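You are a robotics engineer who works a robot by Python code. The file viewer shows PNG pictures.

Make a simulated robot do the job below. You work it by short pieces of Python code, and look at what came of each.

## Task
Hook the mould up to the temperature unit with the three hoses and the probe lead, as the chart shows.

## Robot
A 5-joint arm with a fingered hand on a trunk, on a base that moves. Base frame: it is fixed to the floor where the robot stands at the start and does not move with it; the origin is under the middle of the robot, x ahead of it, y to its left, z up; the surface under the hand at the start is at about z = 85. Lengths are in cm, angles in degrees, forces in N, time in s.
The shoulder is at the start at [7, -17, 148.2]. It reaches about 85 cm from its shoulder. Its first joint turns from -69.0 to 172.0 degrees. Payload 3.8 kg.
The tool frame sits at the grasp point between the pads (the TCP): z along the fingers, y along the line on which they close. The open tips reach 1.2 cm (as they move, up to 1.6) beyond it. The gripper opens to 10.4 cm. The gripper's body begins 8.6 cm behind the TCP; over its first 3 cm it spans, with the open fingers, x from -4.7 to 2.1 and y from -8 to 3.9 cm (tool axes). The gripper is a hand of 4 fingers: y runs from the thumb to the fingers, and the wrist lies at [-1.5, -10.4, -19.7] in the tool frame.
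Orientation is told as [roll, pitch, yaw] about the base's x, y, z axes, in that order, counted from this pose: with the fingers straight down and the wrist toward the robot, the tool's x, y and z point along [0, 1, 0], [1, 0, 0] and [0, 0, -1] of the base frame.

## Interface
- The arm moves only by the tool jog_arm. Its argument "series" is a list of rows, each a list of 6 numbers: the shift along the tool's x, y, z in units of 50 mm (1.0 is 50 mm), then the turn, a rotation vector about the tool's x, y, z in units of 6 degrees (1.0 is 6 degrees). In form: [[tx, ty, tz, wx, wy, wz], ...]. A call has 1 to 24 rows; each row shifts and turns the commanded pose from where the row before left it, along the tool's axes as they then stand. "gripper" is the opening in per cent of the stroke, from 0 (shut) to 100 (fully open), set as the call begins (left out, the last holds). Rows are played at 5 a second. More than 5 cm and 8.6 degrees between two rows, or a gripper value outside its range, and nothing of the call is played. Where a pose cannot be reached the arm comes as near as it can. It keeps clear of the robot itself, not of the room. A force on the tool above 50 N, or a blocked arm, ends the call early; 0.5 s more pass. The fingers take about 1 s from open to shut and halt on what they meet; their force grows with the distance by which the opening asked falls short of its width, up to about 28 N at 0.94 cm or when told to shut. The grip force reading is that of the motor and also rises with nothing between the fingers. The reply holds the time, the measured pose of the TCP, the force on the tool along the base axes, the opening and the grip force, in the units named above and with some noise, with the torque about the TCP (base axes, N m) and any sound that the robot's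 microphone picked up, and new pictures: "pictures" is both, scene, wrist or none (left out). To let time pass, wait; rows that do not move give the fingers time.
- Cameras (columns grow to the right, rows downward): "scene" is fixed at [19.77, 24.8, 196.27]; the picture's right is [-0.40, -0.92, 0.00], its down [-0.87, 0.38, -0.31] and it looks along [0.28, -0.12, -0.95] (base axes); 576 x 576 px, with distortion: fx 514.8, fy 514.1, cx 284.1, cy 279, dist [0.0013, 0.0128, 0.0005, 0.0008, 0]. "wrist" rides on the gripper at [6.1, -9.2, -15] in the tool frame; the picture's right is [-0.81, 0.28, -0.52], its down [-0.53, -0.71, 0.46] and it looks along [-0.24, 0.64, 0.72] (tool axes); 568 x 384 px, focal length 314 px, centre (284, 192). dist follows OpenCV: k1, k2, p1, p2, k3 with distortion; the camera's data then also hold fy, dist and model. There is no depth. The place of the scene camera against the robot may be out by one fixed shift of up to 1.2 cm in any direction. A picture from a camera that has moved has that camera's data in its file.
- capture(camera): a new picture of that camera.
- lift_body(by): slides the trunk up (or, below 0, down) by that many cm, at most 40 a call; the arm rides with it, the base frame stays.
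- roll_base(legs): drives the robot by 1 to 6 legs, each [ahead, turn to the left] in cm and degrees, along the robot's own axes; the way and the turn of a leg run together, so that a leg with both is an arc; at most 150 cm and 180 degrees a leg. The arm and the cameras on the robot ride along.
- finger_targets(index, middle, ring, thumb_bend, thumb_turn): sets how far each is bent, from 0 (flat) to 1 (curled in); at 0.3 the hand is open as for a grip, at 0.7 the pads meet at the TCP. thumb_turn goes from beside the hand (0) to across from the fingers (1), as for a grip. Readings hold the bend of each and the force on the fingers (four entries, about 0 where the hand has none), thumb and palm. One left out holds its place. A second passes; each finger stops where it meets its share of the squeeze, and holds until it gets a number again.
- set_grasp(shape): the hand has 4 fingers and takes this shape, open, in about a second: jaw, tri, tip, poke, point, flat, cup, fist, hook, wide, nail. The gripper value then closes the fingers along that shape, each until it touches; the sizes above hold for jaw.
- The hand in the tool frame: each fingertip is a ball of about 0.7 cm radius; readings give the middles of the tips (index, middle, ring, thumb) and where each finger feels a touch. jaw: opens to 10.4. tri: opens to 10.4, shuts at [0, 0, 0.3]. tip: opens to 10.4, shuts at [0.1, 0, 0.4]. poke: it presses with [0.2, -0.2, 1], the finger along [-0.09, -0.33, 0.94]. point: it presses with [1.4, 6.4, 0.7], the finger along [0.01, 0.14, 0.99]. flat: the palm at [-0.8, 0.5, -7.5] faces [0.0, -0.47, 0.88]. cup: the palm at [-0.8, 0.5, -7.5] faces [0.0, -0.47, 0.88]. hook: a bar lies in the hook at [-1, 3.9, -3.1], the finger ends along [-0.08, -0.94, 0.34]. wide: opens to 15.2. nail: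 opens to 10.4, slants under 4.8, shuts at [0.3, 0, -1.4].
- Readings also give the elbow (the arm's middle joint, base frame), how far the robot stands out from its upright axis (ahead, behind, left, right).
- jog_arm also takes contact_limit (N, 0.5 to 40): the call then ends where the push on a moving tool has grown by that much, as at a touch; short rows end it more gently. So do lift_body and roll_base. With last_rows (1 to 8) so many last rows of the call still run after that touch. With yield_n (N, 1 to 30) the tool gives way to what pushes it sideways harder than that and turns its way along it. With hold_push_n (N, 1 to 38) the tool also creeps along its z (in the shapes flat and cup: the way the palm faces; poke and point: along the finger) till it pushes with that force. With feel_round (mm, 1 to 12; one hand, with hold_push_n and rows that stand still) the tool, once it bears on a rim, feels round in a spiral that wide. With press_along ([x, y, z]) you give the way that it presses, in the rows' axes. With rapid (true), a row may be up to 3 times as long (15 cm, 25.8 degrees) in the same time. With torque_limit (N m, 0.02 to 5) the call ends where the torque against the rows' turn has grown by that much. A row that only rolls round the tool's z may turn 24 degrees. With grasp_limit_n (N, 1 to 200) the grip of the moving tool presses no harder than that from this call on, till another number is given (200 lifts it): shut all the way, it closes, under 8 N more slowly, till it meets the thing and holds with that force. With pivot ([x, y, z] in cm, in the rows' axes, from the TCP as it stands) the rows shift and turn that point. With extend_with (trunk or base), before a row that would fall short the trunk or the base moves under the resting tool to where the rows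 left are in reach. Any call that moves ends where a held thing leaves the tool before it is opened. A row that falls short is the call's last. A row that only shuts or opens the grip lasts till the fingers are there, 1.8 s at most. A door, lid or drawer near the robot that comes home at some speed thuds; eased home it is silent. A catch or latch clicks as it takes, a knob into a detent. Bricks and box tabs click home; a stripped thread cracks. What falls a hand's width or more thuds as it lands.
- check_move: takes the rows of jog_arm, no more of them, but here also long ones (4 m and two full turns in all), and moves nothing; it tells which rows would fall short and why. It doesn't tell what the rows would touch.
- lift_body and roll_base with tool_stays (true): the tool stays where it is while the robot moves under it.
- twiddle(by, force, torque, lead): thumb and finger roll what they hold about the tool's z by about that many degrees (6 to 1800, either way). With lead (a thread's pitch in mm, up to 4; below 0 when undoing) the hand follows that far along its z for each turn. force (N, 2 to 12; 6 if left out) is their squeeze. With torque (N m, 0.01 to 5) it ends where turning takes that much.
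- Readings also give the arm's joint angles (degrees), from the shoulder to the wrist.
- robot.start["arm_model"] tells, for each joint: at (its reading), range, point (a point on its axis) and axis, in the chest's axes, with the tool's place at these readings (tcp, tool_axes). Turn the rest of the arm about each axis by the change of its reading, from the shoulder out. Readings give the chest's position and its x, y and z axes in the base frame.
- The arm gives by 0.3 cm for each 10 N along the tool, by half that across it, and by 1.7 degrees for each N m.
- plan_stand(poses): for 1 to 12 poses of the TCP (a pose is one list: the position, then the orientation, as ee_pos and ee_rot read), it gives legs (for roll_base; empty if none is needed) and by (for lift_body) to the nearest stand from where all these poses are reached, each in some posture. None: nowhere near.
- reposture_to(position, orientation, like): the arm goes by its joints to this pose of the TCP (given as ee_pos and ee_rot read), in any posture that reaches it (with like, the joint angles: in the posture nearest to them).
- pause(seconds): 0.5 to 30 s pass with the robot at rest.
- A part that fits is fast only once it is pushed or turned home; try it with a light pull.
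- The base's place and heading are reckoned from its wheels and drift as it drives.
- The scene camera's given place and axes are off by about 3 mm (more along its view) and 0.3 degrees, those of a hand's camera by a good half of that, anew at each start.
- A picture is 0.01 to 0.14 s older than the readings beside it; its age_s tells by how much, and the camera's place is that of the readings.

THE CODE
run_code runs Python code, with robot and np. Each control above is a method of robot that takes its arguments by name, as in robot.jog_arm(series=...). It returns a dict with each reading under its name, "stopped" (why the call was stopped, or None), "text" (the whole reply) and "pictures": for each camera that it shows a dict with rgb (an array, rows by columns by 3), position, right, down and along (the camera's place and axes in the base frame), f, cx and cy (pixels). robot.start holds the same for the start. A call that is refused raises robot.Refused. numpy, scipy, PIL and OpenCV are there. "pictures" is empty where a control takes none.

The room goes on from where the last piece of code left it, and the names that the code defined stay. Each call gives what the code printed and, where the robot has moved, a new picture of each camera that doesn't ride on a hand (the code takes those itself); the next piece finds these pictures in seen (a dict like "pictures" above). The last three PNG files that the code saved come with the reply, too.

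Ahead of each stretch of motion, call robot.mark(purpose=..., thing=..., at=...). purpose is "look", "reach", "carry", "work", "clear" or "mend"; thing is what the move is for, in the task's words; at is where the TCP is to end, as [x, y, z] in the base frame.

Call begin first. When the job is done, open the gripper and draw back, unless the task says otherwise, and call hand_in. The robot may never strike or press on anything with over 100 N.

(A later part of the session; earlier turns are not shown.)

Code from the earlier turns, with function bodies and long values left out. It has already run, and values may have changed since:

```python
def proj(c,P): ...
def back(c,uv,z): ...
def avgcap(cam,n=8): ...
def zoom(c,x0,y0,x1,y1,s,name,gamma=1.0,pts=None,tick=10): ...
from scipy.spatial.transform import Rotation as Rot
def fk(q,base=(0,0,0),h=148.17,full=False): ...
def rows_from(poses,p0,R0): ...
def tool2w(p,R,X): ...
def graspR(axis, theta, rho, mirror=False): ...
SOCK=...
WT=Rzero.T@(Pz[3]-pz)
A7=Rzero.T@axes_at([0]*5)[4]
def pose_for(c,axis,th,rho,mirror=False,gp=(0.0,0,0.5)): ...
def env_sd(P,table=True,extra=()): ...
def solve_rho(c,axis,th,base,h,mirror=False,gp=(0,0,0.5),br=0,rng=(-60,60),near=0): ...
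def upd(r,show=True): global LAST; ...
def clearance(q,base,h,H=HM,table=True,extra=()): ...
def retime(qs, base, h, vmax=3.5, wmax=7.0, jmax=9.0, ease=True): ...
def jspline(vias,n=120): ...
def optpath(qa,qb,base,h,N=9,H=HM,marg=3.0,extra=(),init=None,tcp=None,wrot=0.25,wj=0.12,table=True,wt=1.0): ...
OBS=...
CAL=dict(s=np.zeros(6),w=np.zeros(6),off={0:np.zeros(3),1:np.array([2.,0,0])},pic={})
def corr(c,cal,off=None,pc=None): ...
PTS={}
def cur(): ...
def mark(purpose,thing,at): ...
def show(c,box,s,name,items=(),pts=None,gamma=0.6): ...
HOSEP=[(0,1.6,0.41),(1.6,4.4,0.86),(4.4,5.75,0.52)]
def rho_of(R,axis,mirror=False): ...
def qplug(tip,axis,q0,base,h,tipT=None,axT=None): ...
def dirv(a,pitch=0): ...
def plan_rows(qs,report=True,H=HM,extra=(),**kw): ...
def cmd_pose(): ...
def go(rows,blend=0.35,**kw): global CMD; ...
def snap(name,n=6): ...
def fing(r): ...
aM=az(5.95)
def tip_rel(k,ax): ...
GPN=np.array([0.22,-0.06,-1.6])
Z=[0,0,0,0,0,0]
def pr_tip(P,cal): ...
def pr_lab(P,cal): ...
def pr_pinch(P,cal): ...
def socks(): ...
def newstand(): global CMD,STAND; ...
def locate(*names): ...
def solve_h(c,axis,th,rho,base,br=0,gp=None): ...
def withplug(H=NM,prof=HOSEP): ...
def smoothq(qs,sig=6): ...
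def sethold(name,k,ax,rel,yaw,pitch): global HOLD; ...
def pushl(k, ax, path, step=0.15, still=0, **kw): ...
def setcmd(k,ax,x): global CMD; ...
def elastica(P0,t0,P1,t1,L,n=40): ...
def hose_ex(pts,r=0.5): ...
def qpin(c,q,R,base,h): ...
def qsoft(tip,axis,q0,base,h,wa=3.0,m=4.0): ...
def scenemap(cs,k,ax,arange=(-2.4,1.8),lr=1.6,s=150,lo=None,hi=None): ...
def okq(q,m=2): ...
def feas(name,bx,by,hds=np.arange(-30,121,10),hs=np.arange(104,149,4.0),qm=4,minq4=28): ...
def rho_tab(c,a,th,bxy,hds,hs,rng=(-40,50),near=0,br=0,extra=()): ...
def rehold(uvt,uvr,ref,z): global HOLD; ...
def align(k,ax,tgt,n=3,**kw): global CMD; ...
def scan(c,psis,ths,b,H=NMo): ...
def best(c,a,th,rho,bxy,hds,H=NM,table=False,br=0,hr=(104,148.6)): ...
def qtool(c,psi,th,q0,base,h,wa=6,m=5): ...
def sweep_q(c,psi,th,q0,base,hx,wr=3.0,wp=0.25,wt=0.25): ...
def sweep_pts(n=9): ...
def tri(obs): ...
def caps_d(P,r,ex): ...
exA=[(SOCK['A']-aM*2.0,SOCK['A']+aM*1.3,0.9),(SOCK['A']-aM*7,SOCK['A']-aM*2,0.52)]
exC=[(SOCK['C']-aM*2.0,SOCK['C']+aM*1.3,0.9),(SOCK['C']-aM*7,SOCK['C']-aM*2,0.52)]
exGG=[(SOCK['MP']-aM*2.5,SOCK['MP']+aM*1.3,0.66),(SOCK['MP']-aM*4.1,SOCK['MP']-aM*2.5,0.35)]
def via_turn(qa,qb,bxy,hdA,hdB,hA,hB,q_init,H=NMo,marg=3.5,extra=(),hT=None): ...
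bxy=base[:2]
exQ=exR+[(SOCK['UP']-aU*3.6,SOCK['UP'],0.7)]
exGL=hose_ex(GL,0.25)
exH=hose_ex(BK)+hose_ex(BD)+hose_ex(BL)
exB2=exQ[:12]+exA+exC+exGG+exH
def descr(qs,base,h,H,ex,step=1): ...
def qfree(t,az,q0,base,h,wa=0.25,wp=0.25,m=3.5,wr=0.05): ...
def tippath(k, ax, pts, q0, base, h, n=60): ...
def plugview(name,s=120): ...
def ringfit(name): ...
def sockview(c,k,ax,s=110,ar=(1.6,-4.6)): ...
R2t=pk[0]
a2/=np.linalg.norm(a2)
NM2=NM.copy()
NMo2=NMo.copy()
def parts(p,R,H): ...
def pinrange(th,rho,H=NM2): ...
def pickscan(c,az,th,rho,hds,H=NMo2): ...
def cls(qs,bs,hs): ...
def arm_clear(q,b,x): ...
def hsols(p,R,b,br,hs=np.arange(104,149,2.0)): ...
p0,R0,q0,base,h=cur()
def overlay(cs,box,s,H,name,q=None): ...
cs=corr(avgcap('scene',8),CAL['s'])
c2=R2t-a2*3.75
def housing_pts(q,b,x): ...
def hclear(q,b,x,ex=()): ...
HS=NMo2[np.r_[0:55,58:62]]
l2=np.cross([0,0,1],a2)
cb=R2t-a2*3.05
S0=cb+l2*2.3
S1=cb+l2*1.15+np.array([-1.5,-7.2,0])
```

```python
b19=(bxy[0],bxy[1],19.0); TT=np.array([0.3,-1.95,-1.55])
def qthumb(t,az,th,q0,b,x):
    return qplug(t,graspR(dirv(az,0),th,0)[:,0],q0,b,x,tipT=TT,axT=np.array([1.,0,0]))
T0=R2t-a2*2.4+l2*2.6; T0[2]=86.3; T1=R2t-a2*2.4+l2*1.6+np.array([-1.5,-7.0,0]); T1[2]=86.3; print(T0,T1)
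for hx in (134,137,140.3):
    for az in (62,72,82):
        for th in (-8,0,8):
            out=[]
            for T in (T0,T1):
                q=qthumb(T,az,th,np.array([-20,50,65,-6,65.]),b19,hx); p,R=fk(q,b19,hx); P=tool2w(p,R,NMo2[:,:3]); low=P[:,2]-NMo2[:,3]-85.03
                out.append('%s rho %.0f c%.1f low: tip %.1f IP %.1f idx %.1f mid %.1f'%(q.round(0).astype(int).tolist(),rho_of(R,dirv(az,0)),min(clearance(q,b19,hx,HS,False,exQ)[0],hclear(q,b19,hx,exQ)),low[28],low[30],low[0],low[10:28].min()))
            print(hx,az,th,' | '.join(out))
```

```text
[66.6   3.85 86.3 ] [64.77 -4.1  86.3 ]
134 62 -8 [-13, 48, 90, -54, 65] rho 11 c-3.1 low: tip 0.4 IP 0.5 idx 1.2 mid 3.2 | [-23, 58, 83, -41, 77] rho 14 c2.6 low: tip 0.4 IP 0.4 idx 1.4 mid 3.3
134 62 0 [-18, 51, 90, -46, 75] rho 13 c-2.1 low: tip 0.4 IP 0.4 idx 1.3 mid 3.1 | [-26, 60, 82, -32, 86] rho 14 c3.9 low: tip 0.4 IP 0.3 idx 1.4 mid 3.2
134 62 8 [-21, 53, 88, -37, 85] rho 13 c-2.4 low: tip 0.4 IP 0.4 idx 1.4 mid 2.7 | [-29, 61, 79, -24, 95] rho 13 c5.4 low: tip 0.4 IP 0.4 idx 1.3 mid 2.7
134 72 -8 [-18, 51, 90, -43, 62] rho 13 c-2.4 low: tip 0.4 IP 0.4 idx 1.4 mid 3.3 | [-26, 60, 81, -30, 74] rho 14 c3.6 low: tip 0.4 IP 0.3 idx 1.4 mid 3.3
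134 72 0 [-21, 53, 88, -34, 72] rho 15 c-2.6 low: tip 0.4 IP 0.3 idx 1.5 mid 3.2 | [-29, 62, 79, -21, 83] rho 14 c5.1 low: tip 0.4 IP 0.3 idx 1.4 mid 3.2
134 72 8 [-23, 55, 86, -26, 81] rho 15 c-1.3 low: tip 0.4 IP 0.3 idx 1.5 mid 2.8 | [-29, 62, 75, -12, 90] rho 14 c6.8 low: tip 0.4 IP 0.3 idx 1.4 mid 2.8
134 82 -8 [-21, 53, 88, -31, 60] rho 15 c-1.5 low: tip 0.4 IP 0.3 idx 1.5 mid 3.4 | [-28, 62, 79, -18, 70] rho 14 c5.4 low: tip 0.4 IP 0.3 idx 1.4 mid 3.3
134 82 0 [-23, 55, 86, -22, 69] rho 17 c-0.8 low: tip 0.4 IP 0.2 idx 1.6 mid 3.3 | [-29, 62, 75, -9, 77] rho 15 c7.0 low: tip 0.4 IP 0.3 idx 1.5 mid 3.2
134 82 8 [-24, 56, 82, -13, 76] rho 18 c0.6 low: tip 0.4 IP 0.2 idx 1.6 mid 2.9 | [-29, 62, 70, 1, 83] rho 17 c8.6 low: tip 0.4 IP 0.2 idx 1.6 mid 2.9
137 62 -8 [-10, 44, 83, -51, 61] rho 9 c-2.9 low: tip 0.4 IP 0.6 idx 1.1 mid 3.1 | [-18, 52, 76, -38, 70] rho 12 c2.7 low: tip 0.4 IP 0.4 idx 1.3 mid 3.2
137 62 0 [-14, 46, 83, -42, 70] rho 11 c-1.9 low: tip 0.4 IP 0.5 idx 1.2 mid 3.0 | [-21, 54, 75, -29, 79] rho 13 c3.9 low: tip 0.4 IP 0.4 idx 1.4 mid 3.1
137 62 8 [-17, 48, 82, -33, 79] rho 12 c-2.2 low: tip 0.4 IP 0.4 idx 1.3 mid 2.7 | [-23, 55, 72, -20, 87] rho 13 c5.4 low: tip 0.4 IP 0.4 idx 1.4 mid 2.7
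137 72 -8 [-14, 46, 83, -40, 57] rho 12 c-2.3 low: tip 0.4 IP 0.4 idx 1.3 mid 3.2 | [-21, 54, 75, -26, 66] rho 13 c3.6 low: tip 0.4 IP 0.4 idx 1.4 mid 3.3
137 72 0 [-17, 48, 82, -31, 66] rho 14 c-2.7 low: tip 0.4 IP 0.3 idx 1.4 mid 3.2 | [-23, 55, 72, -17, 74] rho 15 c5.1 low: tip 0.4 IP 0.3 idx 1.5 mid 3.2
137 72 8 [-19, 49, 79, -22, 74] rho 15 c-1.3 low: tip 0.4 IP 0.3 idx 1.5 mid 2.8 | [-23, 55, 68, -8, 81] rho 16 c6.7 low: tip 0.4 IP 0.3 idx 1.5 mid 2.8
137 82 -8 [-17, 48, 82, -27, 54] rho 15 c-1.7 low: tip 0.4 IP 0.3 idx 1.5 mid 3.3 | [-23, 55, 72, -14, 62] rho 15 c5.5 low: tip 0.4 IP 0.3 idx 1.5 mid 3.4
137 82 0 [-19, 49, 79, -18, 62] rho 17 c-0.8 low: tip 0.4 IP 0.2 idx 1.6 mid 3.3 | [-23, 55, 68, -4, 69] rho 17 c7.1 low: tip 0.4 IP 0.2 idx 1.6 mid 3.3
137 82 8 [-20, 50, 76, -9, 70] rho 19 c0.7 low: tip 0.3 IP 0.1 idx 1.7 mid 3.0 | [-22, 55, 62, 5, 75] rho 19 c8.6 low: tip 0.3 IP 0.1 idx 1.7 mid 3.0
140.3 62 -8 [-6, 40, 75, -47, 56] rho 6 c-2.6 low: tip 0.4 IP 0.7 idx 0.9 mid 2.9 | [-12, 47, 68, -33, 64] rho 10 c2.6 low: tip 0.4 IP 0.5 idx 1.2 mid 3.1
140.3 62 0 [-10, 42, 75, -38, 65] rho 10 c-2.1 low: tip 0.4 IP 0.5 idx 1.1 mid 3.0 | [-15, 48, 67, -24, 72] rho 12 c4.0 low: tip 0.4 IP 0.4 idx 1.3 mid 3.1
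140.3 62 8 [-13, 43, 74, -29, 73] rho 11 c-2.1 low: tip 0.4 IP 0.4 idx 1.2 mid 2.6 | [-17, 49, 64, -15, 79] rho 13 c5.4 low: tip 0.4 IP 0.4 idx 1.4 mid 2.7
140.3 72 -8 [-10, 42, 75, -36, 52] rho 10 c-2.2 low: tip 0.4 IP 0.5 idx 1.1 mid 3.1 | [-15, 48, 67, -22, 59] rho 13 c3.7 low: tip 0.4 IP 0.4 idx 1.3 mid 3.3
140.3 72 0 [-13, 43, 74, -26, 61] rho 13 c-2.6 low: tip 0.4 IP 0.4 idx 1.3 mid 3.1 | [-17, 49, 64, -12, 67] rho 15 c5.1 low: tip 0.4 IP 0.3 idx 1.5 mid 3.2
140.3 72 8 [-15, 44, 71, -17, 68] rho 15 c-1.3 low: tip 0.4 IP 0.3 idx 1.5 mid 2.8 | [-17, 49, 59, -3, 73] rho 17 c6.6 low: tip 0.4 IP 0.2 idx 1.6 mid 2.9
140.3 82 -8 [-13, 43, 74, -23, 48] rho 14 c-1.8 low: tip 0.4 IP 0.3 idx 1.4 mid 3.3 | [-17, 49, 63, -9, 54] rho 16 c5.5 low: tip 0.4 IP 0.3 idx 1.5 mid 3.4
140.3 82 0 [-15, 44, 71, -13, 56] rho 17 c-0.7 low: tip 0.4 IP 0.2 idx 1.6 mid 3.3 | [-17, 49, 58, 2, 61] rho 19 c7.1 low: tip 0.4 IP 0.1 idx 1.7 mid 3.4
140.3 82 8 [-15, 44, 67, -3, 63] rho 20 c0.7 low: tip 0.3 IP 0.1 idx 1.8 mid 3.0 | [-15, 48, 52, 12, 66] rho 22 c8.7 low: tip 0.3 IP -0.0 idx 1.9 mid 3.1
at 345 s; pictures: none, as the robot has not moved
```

```python
cS=R2t-a2*3.3; cS[2]=86.2
for hd in (19,30,44):
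    b=(bxy[0],bxy[1],hd)
    for hx in (134,140.3,146):
        for az in (161,135,115):
            out=[]
            for th in (-15,0,15):
                q=qplug(cS+(l2*2.6 if az<150 else 0),graspR(dirv(az,0),th,0)[:,0],np.array([-20,50,65,10,10.]),b,hx,tipT=np.array(GPN),axT=np.array([1.,0,0])); p,R=fk(q,b,hx)
                out.append('th%d %s rho %.0f c%.1f'%(th,q.round(0).astype(int).tolist(),rho_of(R,dirv(az,0)),min(clearance(q,b,hx,HS,False,exQ)[0],hclear(q,b,hx,exQ))))
            print(hd,hx,az,' | '.join(out))
```

```text
qplug residual [-2.06 -0.01  3.76  0.35  0.07 -1.02]
qplug residual [-2.85  0.55  4.73  0.53  0.73 -3.1 ]
qplug residual [-3.86  1.25  6.08  0.07  2.   -5.23]
19 134 161 th-15 [-65, 105, 87, 6, 51] rho -21 c4.5 | th0 [-65, 105, 81, 22, 57] rho -15 c4.3 | th15 [-65, 106, 76, 34, 63] rho -10 c3.7
qplug residual [-1.71  0.22  1.68  1.79  1.12 -1.21]
qplug residual [-2.16  0.74  2.39  2.89  2.35 -1.23]
qplug residual [-1.91  1.45  2.67  3.41  2.72 -0.04]
19 134 135 th-15 [-31, 59, 72, 30, 34] rho 27 c4.1 | th0 [-23, 53, 58, 49, 45] rho 40 c5.2 | th15 [-8, 43, 34, 73, 58] rho 59 c5.1
qplug residual [-0.16  0.13  0.22  0.32  0.16 -0.04]
19 134 115 th-15 [-29, 57, 78, 9, 41] rho 22 c4.5 | th0 [-18, 49, 54, 44, 47] rho 41 c6.1 | th15 [-5, 42, 31, 66, 57] rho 55 c6.9
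qplug residual [-4.41 -0.42  8.73  0.47  0.06 -1.38]
qplug residual [-4.95  0.29  9.17  0.81  0.86 -4.24]
qplug residual [-5.64  1.06 10.05  0.3   2.36 -6.77]
19 140.3 161 th-15 [-65, 101, 90, 1, 47] rho -22 c3.7 | th0 [-65, 101, 85, 13, 52] rho -16 c3.5 | th15 [-65, 102, 82, 24, 59] rho -12 c2.9
qplug residual [-2.59  0.52  2.55  3.97  2.15 -2.32]
qplug residual [-2.9   1.21  3.51  5.04  3.57 -1.86]
qplug residual [-2.7   2.07  4.12  5.46  3.99 -0.57]
19 140.3 135 th-15 [-24, 48, 65, 30, 23] rho 27 c3.7 | th0 [-18, 44, 51, 49, 37] rho 40 c4.7 | th15 [-8, 39, 33, 66, 52] rho 53 c4.3
qplug residual [-0.47  0.19  0.47  0.93  0.3  -0.36]
qplug residual [-0.89  0.55  1.1   1.86  0.75 -0.53]
qplug residual [-1.1   0.94  1.65  2.4   1.06 -0.49]
19 140.3 115 th-15 [-14, 42, 51, 37, 25] rho 37 c5.0 | th0 [-10, 40, 40, 50, 38] rho 43 c6.0 | th15 [-4, 38, 29, 60, 51] rho 49 c5.7
qplug residual [-7.13  0.65  8.41  6.08  6.09 -8.74]
qplug residual [-5.14  3.95  8.55  9.56 11.34 -1.49]
19 146 161 th-15 [20, 29, 38, -58, -59] rho -61 c-1.6 | th0 [-39, 57, 76, 21, 21] rho 2 c4.4 | th15 [-14, 40, 37, 66, 50] rho 44 c4.5
qplug residual [-2.76  0.9   2.32  5.81  2.34 -3.9 ]
qplug residual [-3.36  1.67  4.15  7.01  4.3  -2.98]
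qplug residual [-3.33  2.62  5.34  7.42  4.99 -1.53]
19 146 135 th-15 [-18, 39, 58, 22, 11] rho 18 c2.7 | th0 [-14, 38, 46, 44, 29] rho 34 c3.9 | th15 [-7, 36, 32, 60, 46] rho 46 c4.1
qplug residual [-1.05  0.58  1.04  2.49  0.58 -1.19]
qplug residual [-1.6   1.12  2.07  3.65  1.24 -1.39]
qplug residual [-1.88  1.66  3.    4.3   1.73 -1.29]
19 146 115 th-15 [-9, 36, 44, 32, 18] rho 30 c4.0 | th0 [-7, 35, 35, 45, 32] rho 37 c4.9 | th15 [-3, 34, 27, 54, 46] rho 43 c4.5
qplug residual [-0.45  0.09  0.75  0.13  0.05 -0.39]
qplug residual [-1.53  0.63  2.4   0.39  0.71 -2.22]
qplug residual [-2.68  1.44  4.06  0.1   2.02 -4.29]
30 134 161 th-15 [-65, 90, 76, 15, 47] rho -18 c4.5 | th0 [-65, 90, 69, 33, 53] rho -11 c4.4 | th15 [-65, 90, 65, 44, 60] rho -6 c3.9
qplug residual [-0.58  0.29  0.67  0.57  0.54 -0.59]
qplug residual [-1.17  0.98  1.51  1.54  1.66 -0.91]
30 134 135 th-15 [-25, 54, 39, 63, 34] rho 36 c4.9 | th0 [-36, 62, 53, 48, 53] rho 23 c4.9 | th15 [-24, 54, 37, 68, 63] rho 39 c5.8
30 134 115 th-15 [-56, 81, 86, -12, 77] rho -5 c1.9 | th0 [-50, 75, 74, 13, 79] rho 2 c4.6 | th15 [-36, 61, 55, 40, 76] rho 19 c6.0
qplug residual [-2.73  0.36  3.84  1.47  0.97 -2.9 ]
qplug residual [-3.43  0.77  6.08  0.78  0.96 -3.91]
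qplug residual [-4.24  1.58  7.33  0.34  2.52 -6.18]
30 140.3 161 th-15 [-53, 71, 74, 17, 29] rho -9 c4.4 | th0 [-65, 87, 76, 20, 48] rho -14 c3.6 | th15 [-65, 87, 72, 31, 55] rho -9 c3.1
qplug residual [-0.87  0.32  0.99  1.1   0.64 -0.96]
qplug residual [-1.68  0.93  2.13  2.22  1.81 -1.8 ]
qplug residual [-2.08  1.77  3.    3.16  3.03 -1.82]
30 140.3 135 th-15 [-32, 53, 55, 35, 32] rho 19 c3.8 | th0 [-29, 52, 47, 48, 44] rho 26 c4.3 | th15 [-21, 48, 35, 62, 56] rho 37 c5.0
qplug residual [-0.52  0.54  0.78  0.93  0.54 -0.5 ]
30 140.3 115 th-15 [-35, 56, 69, 4, 48] rho 8 c4.0 | th0 [-24, 49, 43, 41, 51] rho 25 c5.6 | th15 [-15, 45, 26, 59, 60] rho 36 c6.2
qplug residual [-3.61  0.59  3.89  3.79  2.07 -5.8 ]
qplug residual [-5.03  1.14  7.08  3.26  3.76 -7.04]
qplug residual [-5.88  1.42 11.05  0.56  2.7  -7.54]
30 146 161 th-15 [-40, 54, 67, 14, 11] rho -12 c4.1 | th0 [-47, 62, 69, 25, 29] rho -2 c3.9 | th15 [-65, 84, 76, 23, 51] rho -11 c2.4
qplug residual [-1.71  0.75  1.87  2.7   1.32 -2.28]
qplug residual [-2.48  1.51  3.24  3.87  2.76 -3.  ]
qplug residual [-2.83  2.45  4.36  4.76  4.11 -2.89]
30 146 135 th-15 [-25, 45, 49, 31, 23] rho 16 c3.2 | th0 [-23, 45, 42, 44, 37] rho 24 c3.6 | th15 [-19, 43, 32, 56, 50] rho 33 c4.1
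qplug residual [-0.1   0.07  0.12  0.18  0.05 -0.12]
qplug residual [-0.86  0.72  1.18  1.5   0.6  -0.99]
qplug residual [-1.39  1.43  2.24  2.55  1.34 -1.52]
30 146 115 th-15 [-15, 42, 35, 36, 29] rho 23 c4.6 | th0 [-14, 41, 30, 45, 42] rho 27 c5.4 | th15 [-12, 41, 25, 52, 55] rho 32 c5.2
qplug residual [-0.61  0.47  0.86  0.19  0.44 -1.16]
qplug residual [-1.81  1.58  2.55  0.06  1.8  -3.45]
44 134 161 th-15 [-50, 63, 38, 61, 33] rho 6 c5.3 | th0 [-65, 74, 52, 48, 50] rho -8 c4.8 | th15 [-65, 74, 49, 57, 57] rho -4 c3.9
qplug residual [ 1.51 -0.48 -2.46 -0.39 -0.03  1.09]
qplug residual [-0.55  0.57  0.66  0.43  0.67 -0.77]
44 134 135 th-15 [-65, 76, 67, 13, 69] rho -15 c2.8 | th0 [-26, 52, 11, 80, 52] rho 27 c5.1 | th15 [-41, 59, 31, 67, 70] rho 16 c4.5
qplug residual [ 1.7  -0.3  -3.17 -0.22  0.03  0.48]
qplug residual [ 0.82 -0.4  -1.23 -0.25 -0.14  0.88]
44 134 115 th-15 [-65, 75, 72, -2, 87] rho -13 c0.3 | th0 [-65, 75, 61, 24, 93] rho -13 c4.1 | th15 [-57, 68, 49, 43, 92] rho -6 c5.0
qplug residual [-0.82  0.37  1.19  0.52  0.32 -1.25]
qplug residual [-2.02  1.07  3.34  0.6   0.87 -3.23]
qplug residual [-3.02  2.05  4.93  0.25  2.39 -5.49]
44 140.3 161 th-15 [-57, 64, 58, 27, 33] rho -13 c4.3 | th0 [-65, 71, 61, 31, 46] rho -14 c3.9 | th15 [-65, 71, 57, 42, 53] rho -8 c3.2
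qplug residual [-0.6   0.5   0.78  0.58  0.53 -0.89]
qplug residual [-1.49  1.54  2.04  1.45  1.89 -2.16]
44 140.3 135 th-15 [-53, 63, 63, 13, 54] rho -8 c2.6 | th0 [-39, 54, 37, 50, 53] rho 12 c4.0 | th15 [-36, 52, 30, 60, 63] rho 18 c4.1
qplug residual [-0.25  0.32  0.36  0.32  0.25 -0.37]
44 140.3 115 th-15 [-56, 65, 71, -5, 73] rho -9 c0.9 | th0 [-49, 60, 54, 23, 75] rho -1 c4.5 | th15 [-28, 49, 20, 59, 71] rho 18 c5.7
qplug residual [-1.91  0.81  2.45  1.74  1.   -3.4 ]
qplug residual [-3.12  1.62  4.66  1.88  2.34 -5.63]
qplug residual [-4.07  2.62  6.53  1.46  4.31 -7.46]
44 146 161 th-15 [-47, 54, 53, 24, 21] rho -13 c3.8 | th0 [-52, 58, 54, 32, 33] rho -7 c3.4 | th15 [-54, 60, 53, 41, 45] rho -1 c2.7
qplug residual [-0.52  0.37  0.64  0.63  0.29 -0.79]
qplug residual [-1.55  1.29  2.11  1.74  1.36 -2.39]
qplug residual [-2.31  2.38  3.45  2.57  2.9  -3.52]
44 146 135 th-15 [-33, 47, 36, 36, 34] rho 7 c3.2 | th0 [-33, 48, 33, 45, 46] rho 11 c3.3 | th15 [-32, 47, 28, 54, 57] rho 17 c3.2
qplug residual [-0.32  0.34  0.46  0.4   0.18 -0.47]
qplug residual [-1.12  1.39  1.78  1.48  1.02 -1.7 ]
44 146 115 th-15 [-38, 50, 52, 8, 54] rho -2 c2.9 | th0 [-25, 45, 22, 44, 55] rho 13 c4.9 | th15 [-25, 45, 19, 52, 66] rho 16 c5.0
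at 345 s; pictures: none, as the robot has not moved
```

```python
p0,R0,q0,base,h=cur(); HSW=137.0
NMc=NM2.copy(); NMc[[0,1,2,3],1]-=0.5; NMc[[28,29,30,31],1]+=0.6; HSc=NMc[np.r_[0:55,58:62]]; TT=np.array([0.3,-1.1,-1.55])
T0=R2t-a2*3.0+l2*3.2; T0[2]=86.45
for az,th in ((95,6),(100,6),(100,10),(105,6)):
    q=qthumb(T0,az,th,np.array([-20,50,65,-6,65.]),b19,HSW); p,R=fk(q,b19,HSW); P=tool2w(p,R,NMc[:,:3]); low=P[:,2]-NMc[:,3]-85.03
    exP=[(R2t-a2*4.0,R2t-a2*2.2,0.87),(R2t-a2*12,R2t-a2*0.3,0.52)]
    print(az,th,q.round(0),'rho %.0f c%.1f/%.1f low tip %.1f IP %.1f idx %.1f plug %.1f'%(rho_of(R,dirv(az,0)),clearance(q,b19,HSW,HSc,False,exQ)[0],hclear(q,b19,HSW,exQ),low[28],low[30],low[0],caps_d(P,NMc[:,3],exP)))
qS0=qthumb(T0,100,6,q,b19,HSW)
exB3=exB2+[(SOCK['B']-aM*2,SOCK['B']+aM*1.3,0.9),(SOCK['B']-aM*6,SOCK['B']-aM*2,0.5)]
qr=tippath('B',aM,[(-0.9,0.2,0.0,0,0),(-2.2,-0.1,1.3,0,0),(-3.6,-1.3,3.4,3,0)],q0,base,h,n=40)
for x in qr[::5]:
    p,R=fk(x,base,h); P=tool2w(p,R,NMo2[:,:3]); print(x.round(0),'lead %.1f'%caps_d(P,NMo2[:,3],exGL),'A/C/G %.1f %.1f %.1f'%(caps_d(P,NMo2[:,3],exA),caps_d(P,NMo2[:,3],exC),caps_d(P,NMo2[:,3],exGG)),'hoses %.1f'%caps_d(P,NMo2[:,3],exH))
qm=via_turn(qr[-1],qS0,bxy,base[2],19,h,h,np.array([-50,45,125,-70,140.]),H=NMo2,marg=4.5,extra=exB3+exGL)
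for hd in (base[2],19): pm,Rm=fk(qm,(bxy[0],bxy[1],hd),h); print(qm.round(0),pm,Rm[:,2],Rm[:,0])
```

```text
95 6 [-22.  50.  72.   6.  61.] rho 24 c3.9/7.8 low tip 0.6 IP 0.2 idx 1.4 plug 0.7
100 6 [-20.  49.  67.  16.  58.] rho 28 c5.4/8.7 low tip 0.6 IP 0.0 idx 1.5 plug 0.4
100 10 [-19.  48.  63.  21.  61.] rho 30 c5.9/9.3 low tip 0.6 IP -0.1 idx 1.6 plug 0.3
105 6 [-17.  47.  59.  28.  54.] rho 34 c6.1/9.8 low tip 0.6 IP -0.2 idx 1.7 plug 0.0
[-39.  30. 123. -93. 154.] lead -0.3 A/C/G 0.7 0.5 -0.1 hoses 0.5
[-41.  30. 124. -91. 156.] lead -0.3 A/C/G 0.9 0.4 0.3 hoses 0.1
[-43.  30. 125. -91. 157.] lead -0.2 A/C/G 1.1 0.5 0.6 hoses 0.1
[-44.  31. 127. -91. 158.] lead -0.6 A/C/G 1.7 0.9 0.9 hoses 0.4
[-45.  31. 128. -92. 158.] lead -0.6 A/C/G 2.2 1.2 1.1 hoses 1.0
[-46.  32. 130. -92. 159.] lead -0.5 A/C/G 2.8 1.5 1.4 hoses 1.2
[-47.  33. 131. -92. 159.] lead -0.3 A/C/G 3.4 1.6 1.8 hoses 1.5
[-49.  34. 132. -92. 160.] lead -0.1 A/C/G 4.0 1.8 2.1 hoses 1.8
[-59.  52. 134. -90. 156.] [49.57 21.92 93.61] [ 0.16  0.15 -0.98] [0.9  0.39 0.2 ]
[-59.  52. 134. -90. 156.] [37.66  7.82 93.61] [ 0.21  0.07 -0.98] [ 0.98 -0.03  0.2 ]
at 345 s; pictures: none, as the robot has not moved
```

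```python
HSW=135.0; T0[2]=86.5; qS0=qthumb(T0,93,6,qS0,b19,HSW); print(qS0,clearance(qS0,b19,HSW,HSc,False,exQ))
qm=via_turn(qr[-1],qS0,bxy,base[2],19,h,h,qm,H=NMo2,marg=5.2,extra=exB3+exGL); print(qm,fk(qm,base,h)[0])
qs=smoothq(np.vstack([qr,jspline([qr[-1],qm],40)[1:]]),3)
setcmd('B',aM,(-0.2,0.1,0.0))
Q=retime(qs,base,h,vmax=1.6,wmax=6,jmax=7); poses=[fk(x,base,h) for x in Q]
for x,(p,R) in zip(Q,poses): P=tool2w(p,R,NMo2[:,:3]); print(x.round(0),p.round(1),'lead %.1f'%caps_d(P,NMo2[:,3],exGL),'A/C/G %.1f %.1f %.1f'%(caps_d(P,NMo2[:,3],exA),caps_d(P,NMo2[:,3],exC),caps_d(P,NMo2[:,3],exGG)),'env %.1f'%clearance(x,base,h,NMo2)[0])
rows=rows_from(poses,*cmd_pose())
```

```text
[-25.25  54.65  78.59  -1.28  67.64] (np.float64(3.157063914021082), np.float64(8.614506615664403))
[-60.99  52.95 135.02 -91.34 159.47] [48.98 20.95 94.23]
[-41.  30. 124. -91. 156.] [49.9 28.7 87.9] lead -0.3 A/C/G 0.9 0.4 0.3 env 3.1
[-44.  31. 127. -91. 157.] [48.9 28.5 88.7] lead -0.5 A/C/G 1.6 0.9 0.9 env 3.8
[-46.  32. 130. -92. 159.] [48.1 28.  89.8] lead -0.5 A/C/G 2.7 1.5 1.4 env 4.9
[-49.  34. 132. -92. 160.] [47.5 27.2 90.8] lead -0.1 A/C/G 3.9 1.8 2.1 env 6.0
[-51.  37. 133. -92. 160.] [47.4 26.  91.6] lead 0.7 A/C/G 5.1 2.3 2.6 env 6.8
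[-53.  41. 134. -92. 160.] [47.7 24.7 92.1] lead 1.7 A/C/G 6.3 2.6 3.0 env 7.0
[-56.  44. 134. -92. 160.] [48.1 23.4 92.8] lead 2.9 A/C/G 7.4 3.2 3.6 env 6.5
[-58.  48. 134. -91. 160.] [48.5 22.2 93.4] lead 4.1 A/C/G 8.7 4.2 4.4 env 5.8
[-60.  51. 135. -91. 160.] [48.8 21.3 94. ] lead 4.9 A/C/G 9.5 5.0 5.1 env 5.3
[-61.  53. 135. -91. 159.] [49.  21.  94.2] lead 5.3 A/C/G 10.0 5.1 5.4 env 5.1
at 345 s; pictures: none, as the robot has not moved
```

```python
mark('clear','red hose, near plug in B',poses[-1][0])
r=go([Z,Z]+rows,gripper=16); fing(r)
c=snap('s0',4); zoom(c,0,0,568,384,2,'a.png',0.7,None,tick=20)
```

```text
t 349.0 stop None pos [47.67, 20.98, 94.25] rot [11.6, 2.8, -67.7] F [-0.3, -0.5, 0.1] gap 1.65 gf 0.1
   q [-59.8, 52.0, 135.2, -92.9, 157.5] base [10.73, 41.06, 43.6] chest [10.69, 41.32, 140.32]
   | joints allow a turn about the tool's z of: [0.0, 0.0]
   meas-cmd [-0.1   0.1   0.02] [-0.57 -0.64 -0.34]
  ff [0.0, 0.1, 0.2, 0.0, 0.1, 0.0] tips [0.32, 1.51, -1.3] [0.32, -1.62, -1.48] touch None bend [0.73, 0.93, 0.95, 0.5, 1.0]
at 349 s; pictures: scene, a.png
```

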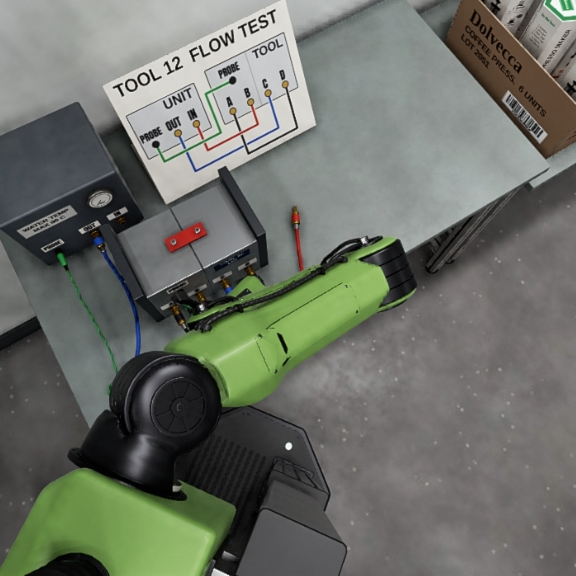

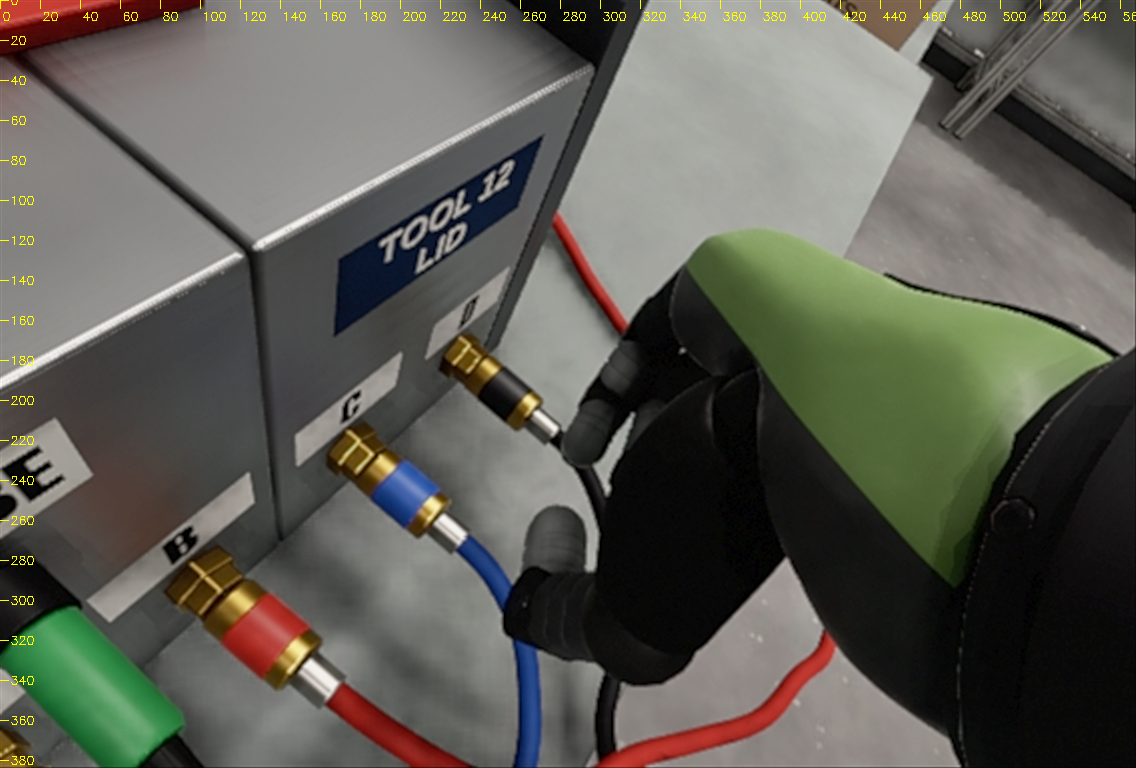

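```python
mark('reach','red hose, free plug (to slide it clear of the mould)',fk(qS0,b19,HSW)[0])
r=upd(robot.roll_base(legs=[[0,-24.4]])); newstand(); print(cur()[3])
c=snap('s1',6); cs=corr(avgcap('scene',12),CAL['s'])
zoom(c,0,0,568,384,2,'a.png',0.7,[PTS[k] for k in PTS if k[0] in 'ABCDM' and k not in('B1t','B2t')]+[PTS['Rfo'],PTS['Rfi'],PTS['Rbo'],R2t],tick=20)
zoom(cs,100,200,400,460,3.5,'b.png',0.8,None,tick=20)
for k in PTS:
    if k[0] in 'BCDR' and k not in('B1t','B2t'): print(k,proj(c,[PTS[k]])[0].round(1),end='; ')
```

```text
t 350.9 stop None pos [35.85, 7.29, 94.25] rot [11.7, 2.8, -92.4] F [0.2, -0.6, 0.5] gap 1.65 gf 0.0
   q [-59.8, 52.1, 135.3, -92.9, 157.6] base [11.03, 40.91, 19.0] chest [10.67, 41.3, 140.32]
(np.float64(11.709620451771055), np.float64(41.06872122671794), np.float64(19.363066789765906))
R1c [-167.2   40.9]; R1f [-124.1   34. ]; R1t [-224.3   61.7]; R2c [-219.5    3.3]; R2f [-174.3   -2.3]; R2t [-282.1   21.4]; Bbl [-1267.5  1219.2]; Btl [-2095.4  1694.1]; Cbl [-574.5  606.4]; Cbr [-346.   403.9]; Ctl [-778.   663.2]; Ctr [-443.6  406. ]; Dtl [-372.9  350.1]; Dtr [-218.8  229.1]; B [-675.9  827.9]; Bbr [-683.9  701.9]; Btr [-943.2  798.1]; C [-340.4  488.6]; D [-167.3  313.5]; Dbl [-292.6  357.5]; Rfo [-534.3  -88.3]; Rfi [-712.2  -60.3]; Rbo [-2631.7  -814.8]; Rbi [-3956.8 -1073.5];
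at 351 s; pictures: scene, a.png, b.png
```

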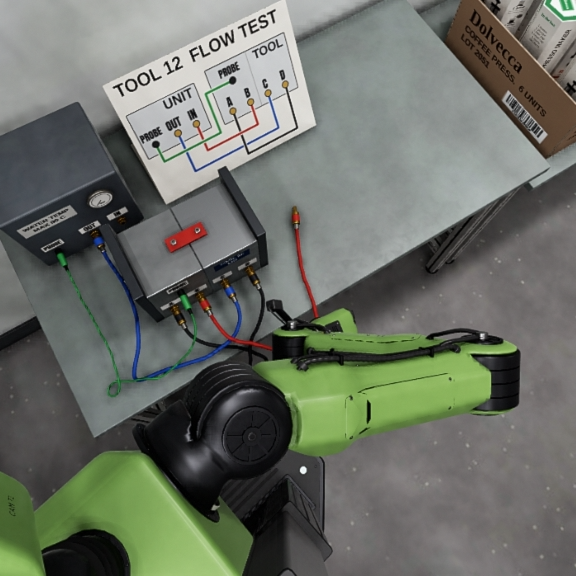

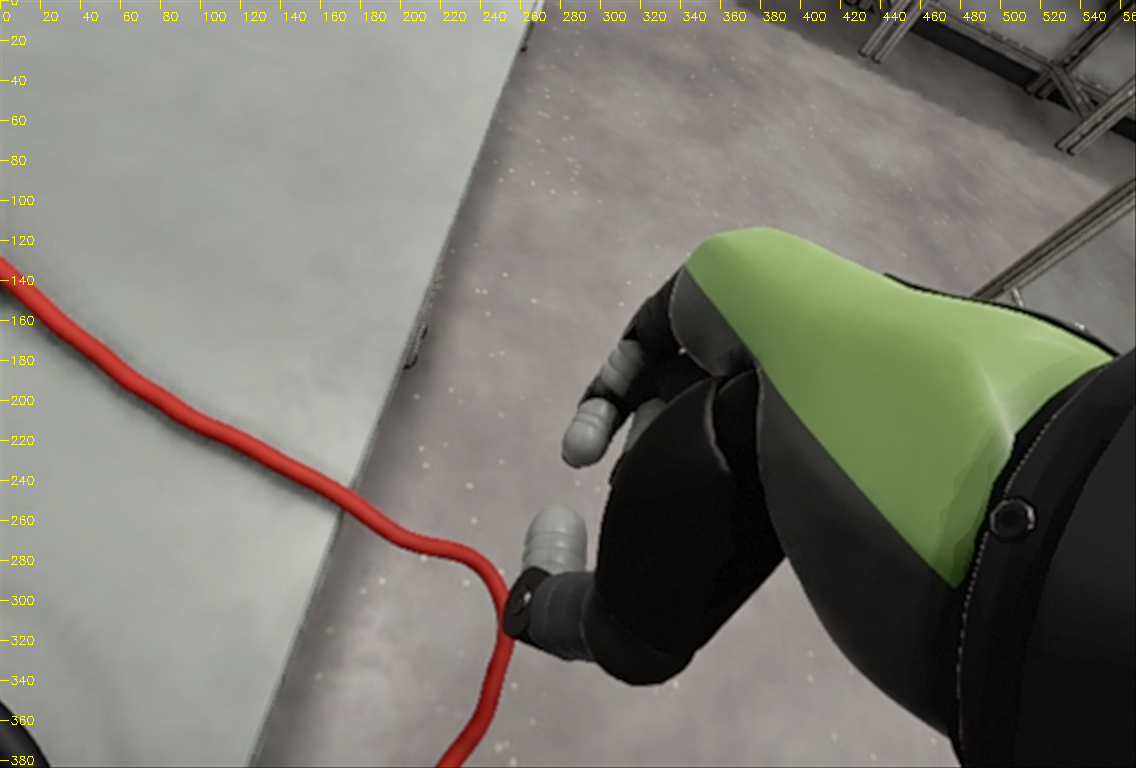

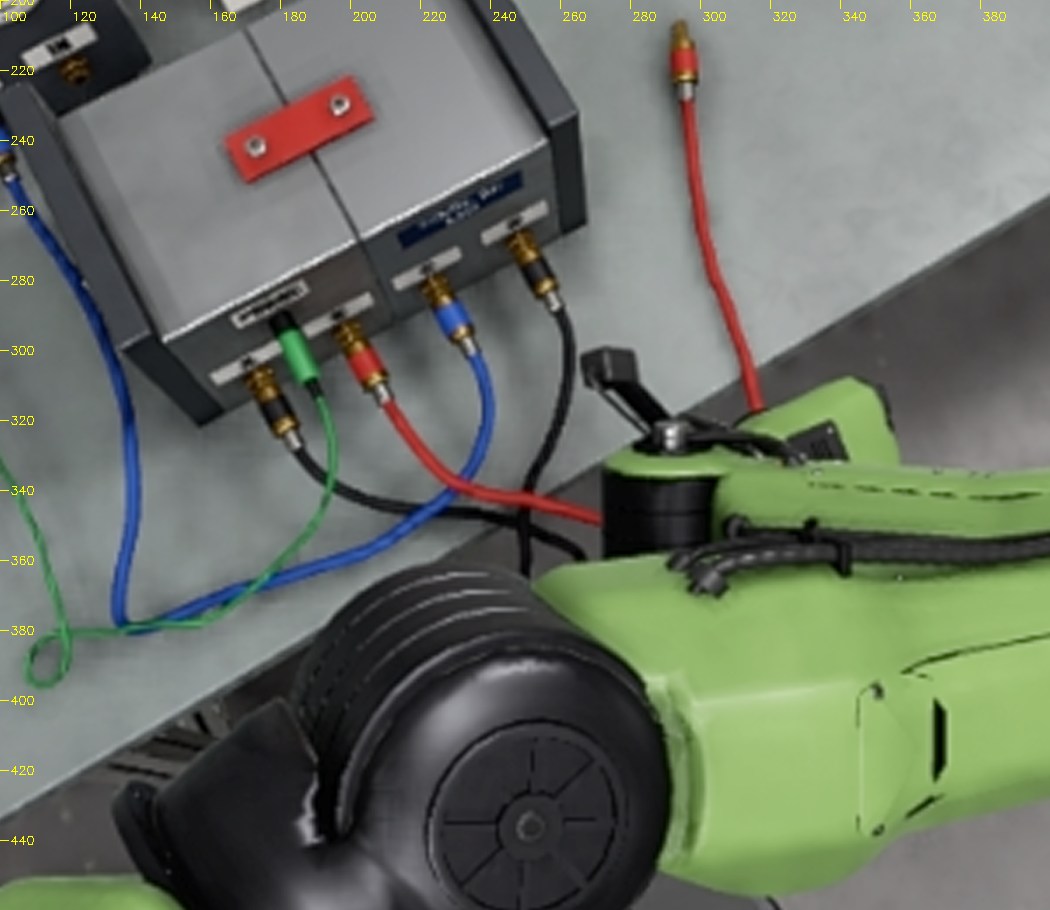

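```python
p0,R0,q0,base,h=cur()
hs_=back(cs,[(296.7,236),(299.5,260),(302,275),(306.5,287),(311.5,300),(314.5,312),(316,317)],85.48); print(hs_.round(1))
E=[np.array([36.6,59.3,85.03])+t*np.array([15.4,-112.3,0]) for t in np.linspace(0.35,0.75,9)]
zoom(c,0,0,300,384,2.6,'a.png',0.7,list(hs_)+E,tick=20)
overlay(cs,(250,280,370,370),8,NM2,'b.png')
qS0=qthumb(T0,93,6,qS0,base,HSW)
qs=optpath(q0,qS0,base,h,N=8,H=NMc,marg=3.5,extra=exB3)
rows,poses=plan_rows(qs,H=NMc,extra=exB3,jmax=11)
for p,R in poses: print(p.round(1),R[:,2].round(2))
```

```text
[[60.8  3.  85.5]
 [55.2  4.8 85.5]
 [51.6  5.7 85.5]
 [48.6  6.  85.5]
 [45.4  6.2 85.5]
 [42.7  6.7 85.5]
 [41.5  6.8 85.5]]
rows 16 max [0.43 0.38 0.18 0.55 0.13 1.14] hand clear 3.1 at 15 arm 8.7
[38.2  7.2 94.1] [ 0.2   0.05 -0.98]
[40.3  7.1 93.6] [ 0.18  0.07 -0.98]
[42.6  6.9 93.1] [ 0.17  0.08 -0.98]
[44.9  6.7 92.7] [ 0.15  0.09 -0.98]
[47.3  6.6 92.3] [ 0.14  0.1  -0.99]
[49.5  6.4 91.9] [ 0.13  0.1  -0.99]
[51.8  6.2 91.5] [ 0.12  0.11 -0.99]
[53.9  6.  91.2] [ 0.11  0.11 -0.99]
[56.   5.8 90.9] [ 0.11  0.11 -0.99]
[58.1  5.6 90.8] [ 0.12  0.11 -0.99]
[60.   5.4 90.7] [ 0.14  0.12 -0.98]
[61.9  5.1 90.6] [ 0.17  0.12 -0.98]
[63.7  4.9 90.6] [ 0.22  0.12 -0.97]
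[65.6  4.7 90.7] [ 0.27  0.12 -0.95]
[67.1  4.5 90.7] [ 0.32  0.12 -0.94]
[67.8  4.5 90.7] [ 0.35  0.12 -0.93]
at 351 s; pictures: a.png, b.png
```

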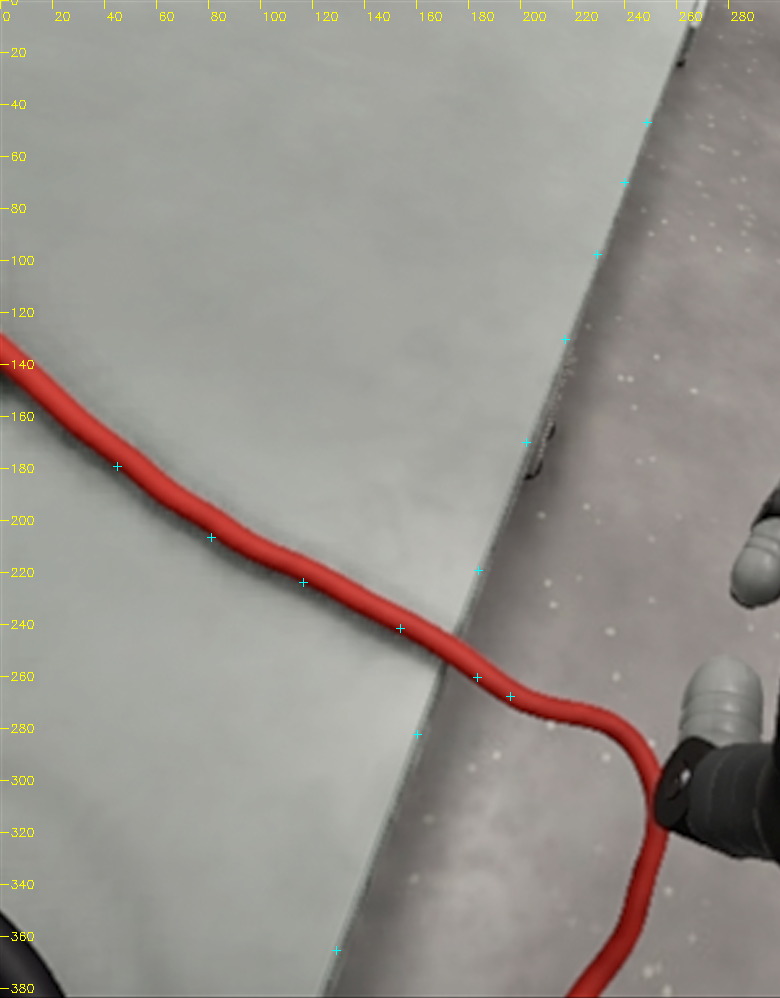

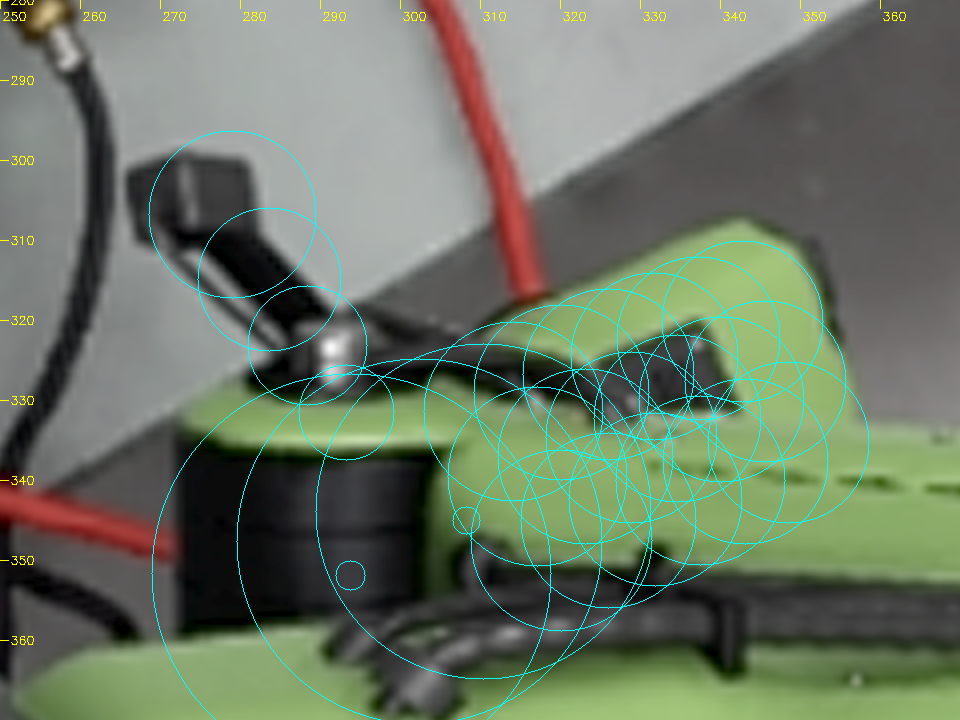

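```python
r=go(rows,gripper=3); fing(r)
c=snap('s2',6); cs=corr(avgcap('scene',6),CAL['s'])
show(c,(120,180,420,384),3.6,'a.png',[(R2t,a2,HOSEP)],list(hs_[:3]),0.7); zoom(cs,230,170,370,300,7,'b.png',0.7,[c['position']]);
```

```text
t 354.6 stop None pos [66.59, 4.36, 90.67] rot [6.4, -20.4, 0.3] F [0.4, 0.5, -0.4] gap 0.37 gf 0.0
   q [-25.2, 54.5, 79.2, -2.3, 67.6] base [11.03, 40.91, 19.0] chest [10.69, 41.31, 140.32]
   | joints allow a turn about the tool's z of: [0.0, 0.0]
   meas-cmd [ 0.13  0.08 -0.06] [ 0.04  0.   -0.01]
  ff [0.1, 0.1, 0.0, 0.0, 0.0, 0.0] tips [0.39, 0.89, -1.38] [0.3, -0.9, -1.52] touch None bend [0.75, 0.93, 0.95, 0.5, 1.0]
at 355 s; pictures: scene, a.png, b.png
```

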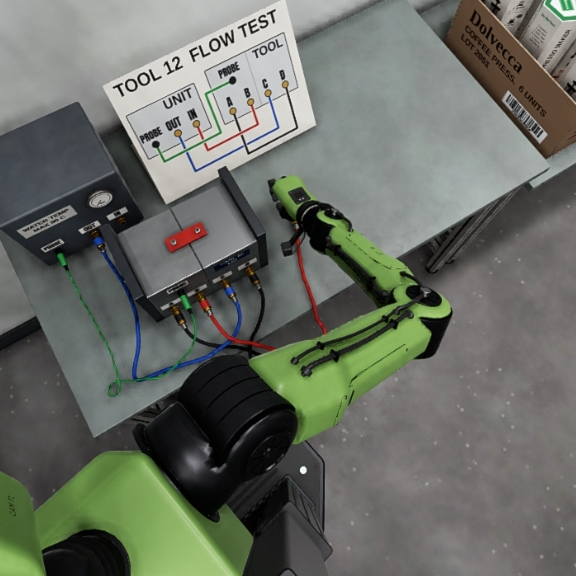

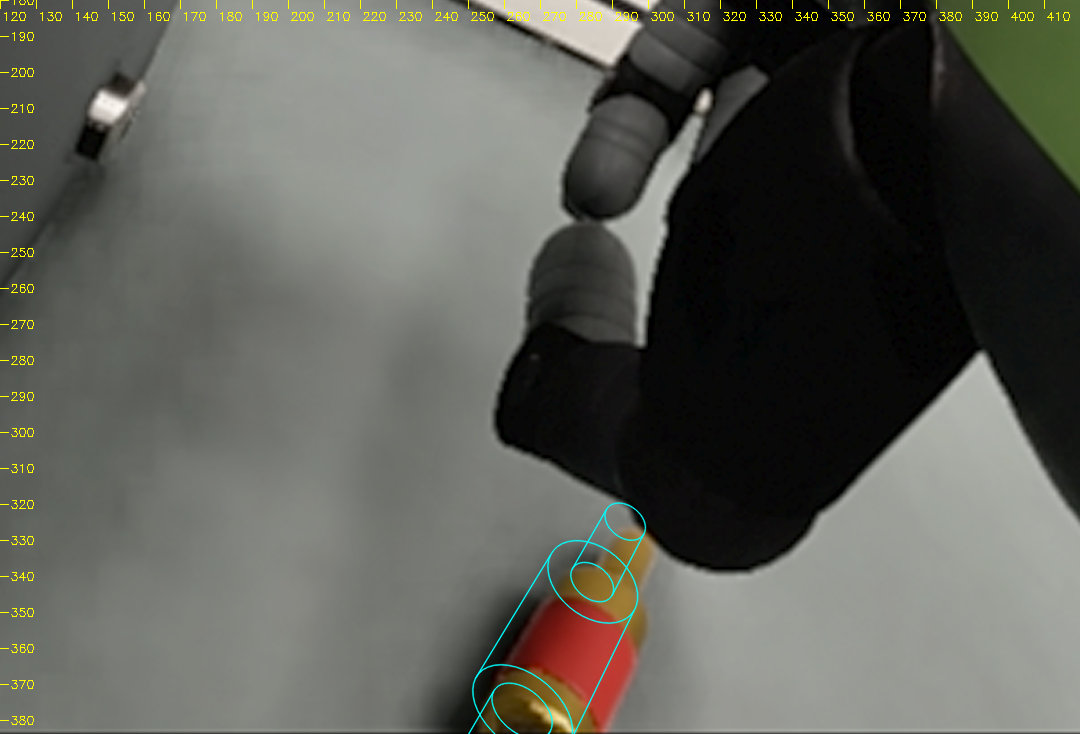

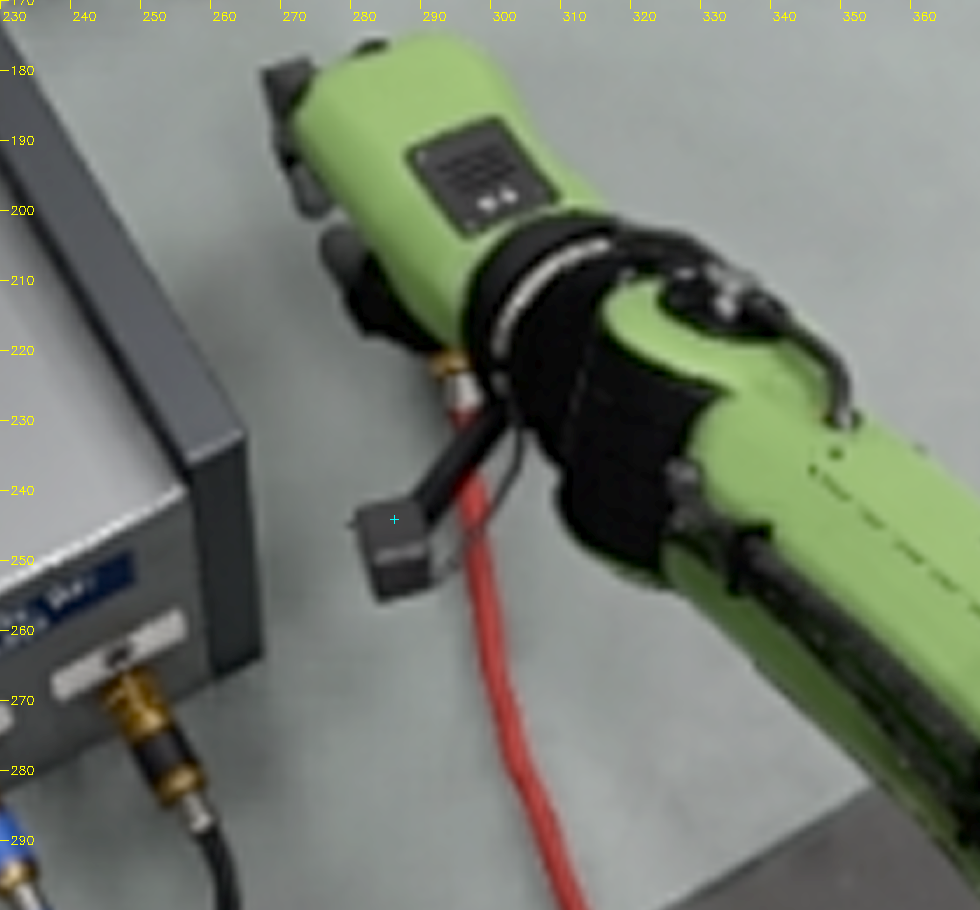

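```python
PTS['X2t']=R2t-a2*0.1; PTS['X2r']=R2t-a2*4.55
OBS['s2']={'X2t':(296.5,331),'X2r':(270,381)}; locate('s2')
p0,R0,q0,base,h=cur(); bxy=base[:2]; th_=p0+R0@TT; print(base,th_,clearance(q0,base,HSW,HSc,False,exQ))
r=upd(robot.lift_body(by=float(86.5-th_[2]),contact_limit=3)); CMD=None; fing(r)
p0,R0,q0,base,h=cur(); Ta=p0+R0@TT; print(Ta)
Tb=np.array([63.6,-4.3,86.5]); qs=[q0]; q=q0
for t in np.linspace(0,1,25)[1:]:
    s_=max(0,(t-0.25)/0.75); q=qthumb(Ta+(Tb-Ta)*np.array([t*t,t,t]),93-22*s_,6,q,base,h); qs.append(q)
qs=np.array(qs); rows,poses=plan_rows(qs,H=HSc,extra=exQ,vmax=1.3,wmax=4)
print([round((tool2w(p,R,NMc[:,:3])[:,2]-NMc[:,3]).min()-85.03,2) for p,R in poses])
```

```text
off [0.8  0.5  1.01] change [-0.29  0.33  0.54] res [ 1.4 -2.3 -0.9  1.6]
(np.float64(11.382234082117499), np.float64(40.938595834020916), np.float64(19.917384365320043)) [66.34  5.07 91.76] (np.float64(2.962936959155538), np.float64(8.304235166771974))
t 358.4 stop None pos [66.47, 4.39, 85.56] rot [6.4, -20.4, 0.2] F [0.6, -0.2, 0.1] gap 0.37 gf 0.0
   q [-25.2, 54.4, 79.2, -2.4, 67.6] base [11.03, 40.91, 19.0] chest [10.69, 41.4, 135.11]
  ff [0.0, 0.0, 0.0, 0.1, 0.1, 0.0] tips [0.39, 0.89, -1.38] [0.3, -0.9, -1.52] touch None bend [0.75, 0.93, 0.95, 0.5, 1.0]
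[66.22  5.1  86.65]
rows 10 max [0.24 0.05 0.03 0.22 0.19 0.55] hand clear 0.5 at 1 arm 8.6
[np.float64(0.49), np.float64(0.47), np.float64(0.49), np.float64(0.53), np.float64(0.57), np.float64(0.61), np.float64(0.63), np.float64(0.65), np.float64(0.64), np.float64(0.63)]
at 358 s; pictures: scene
```

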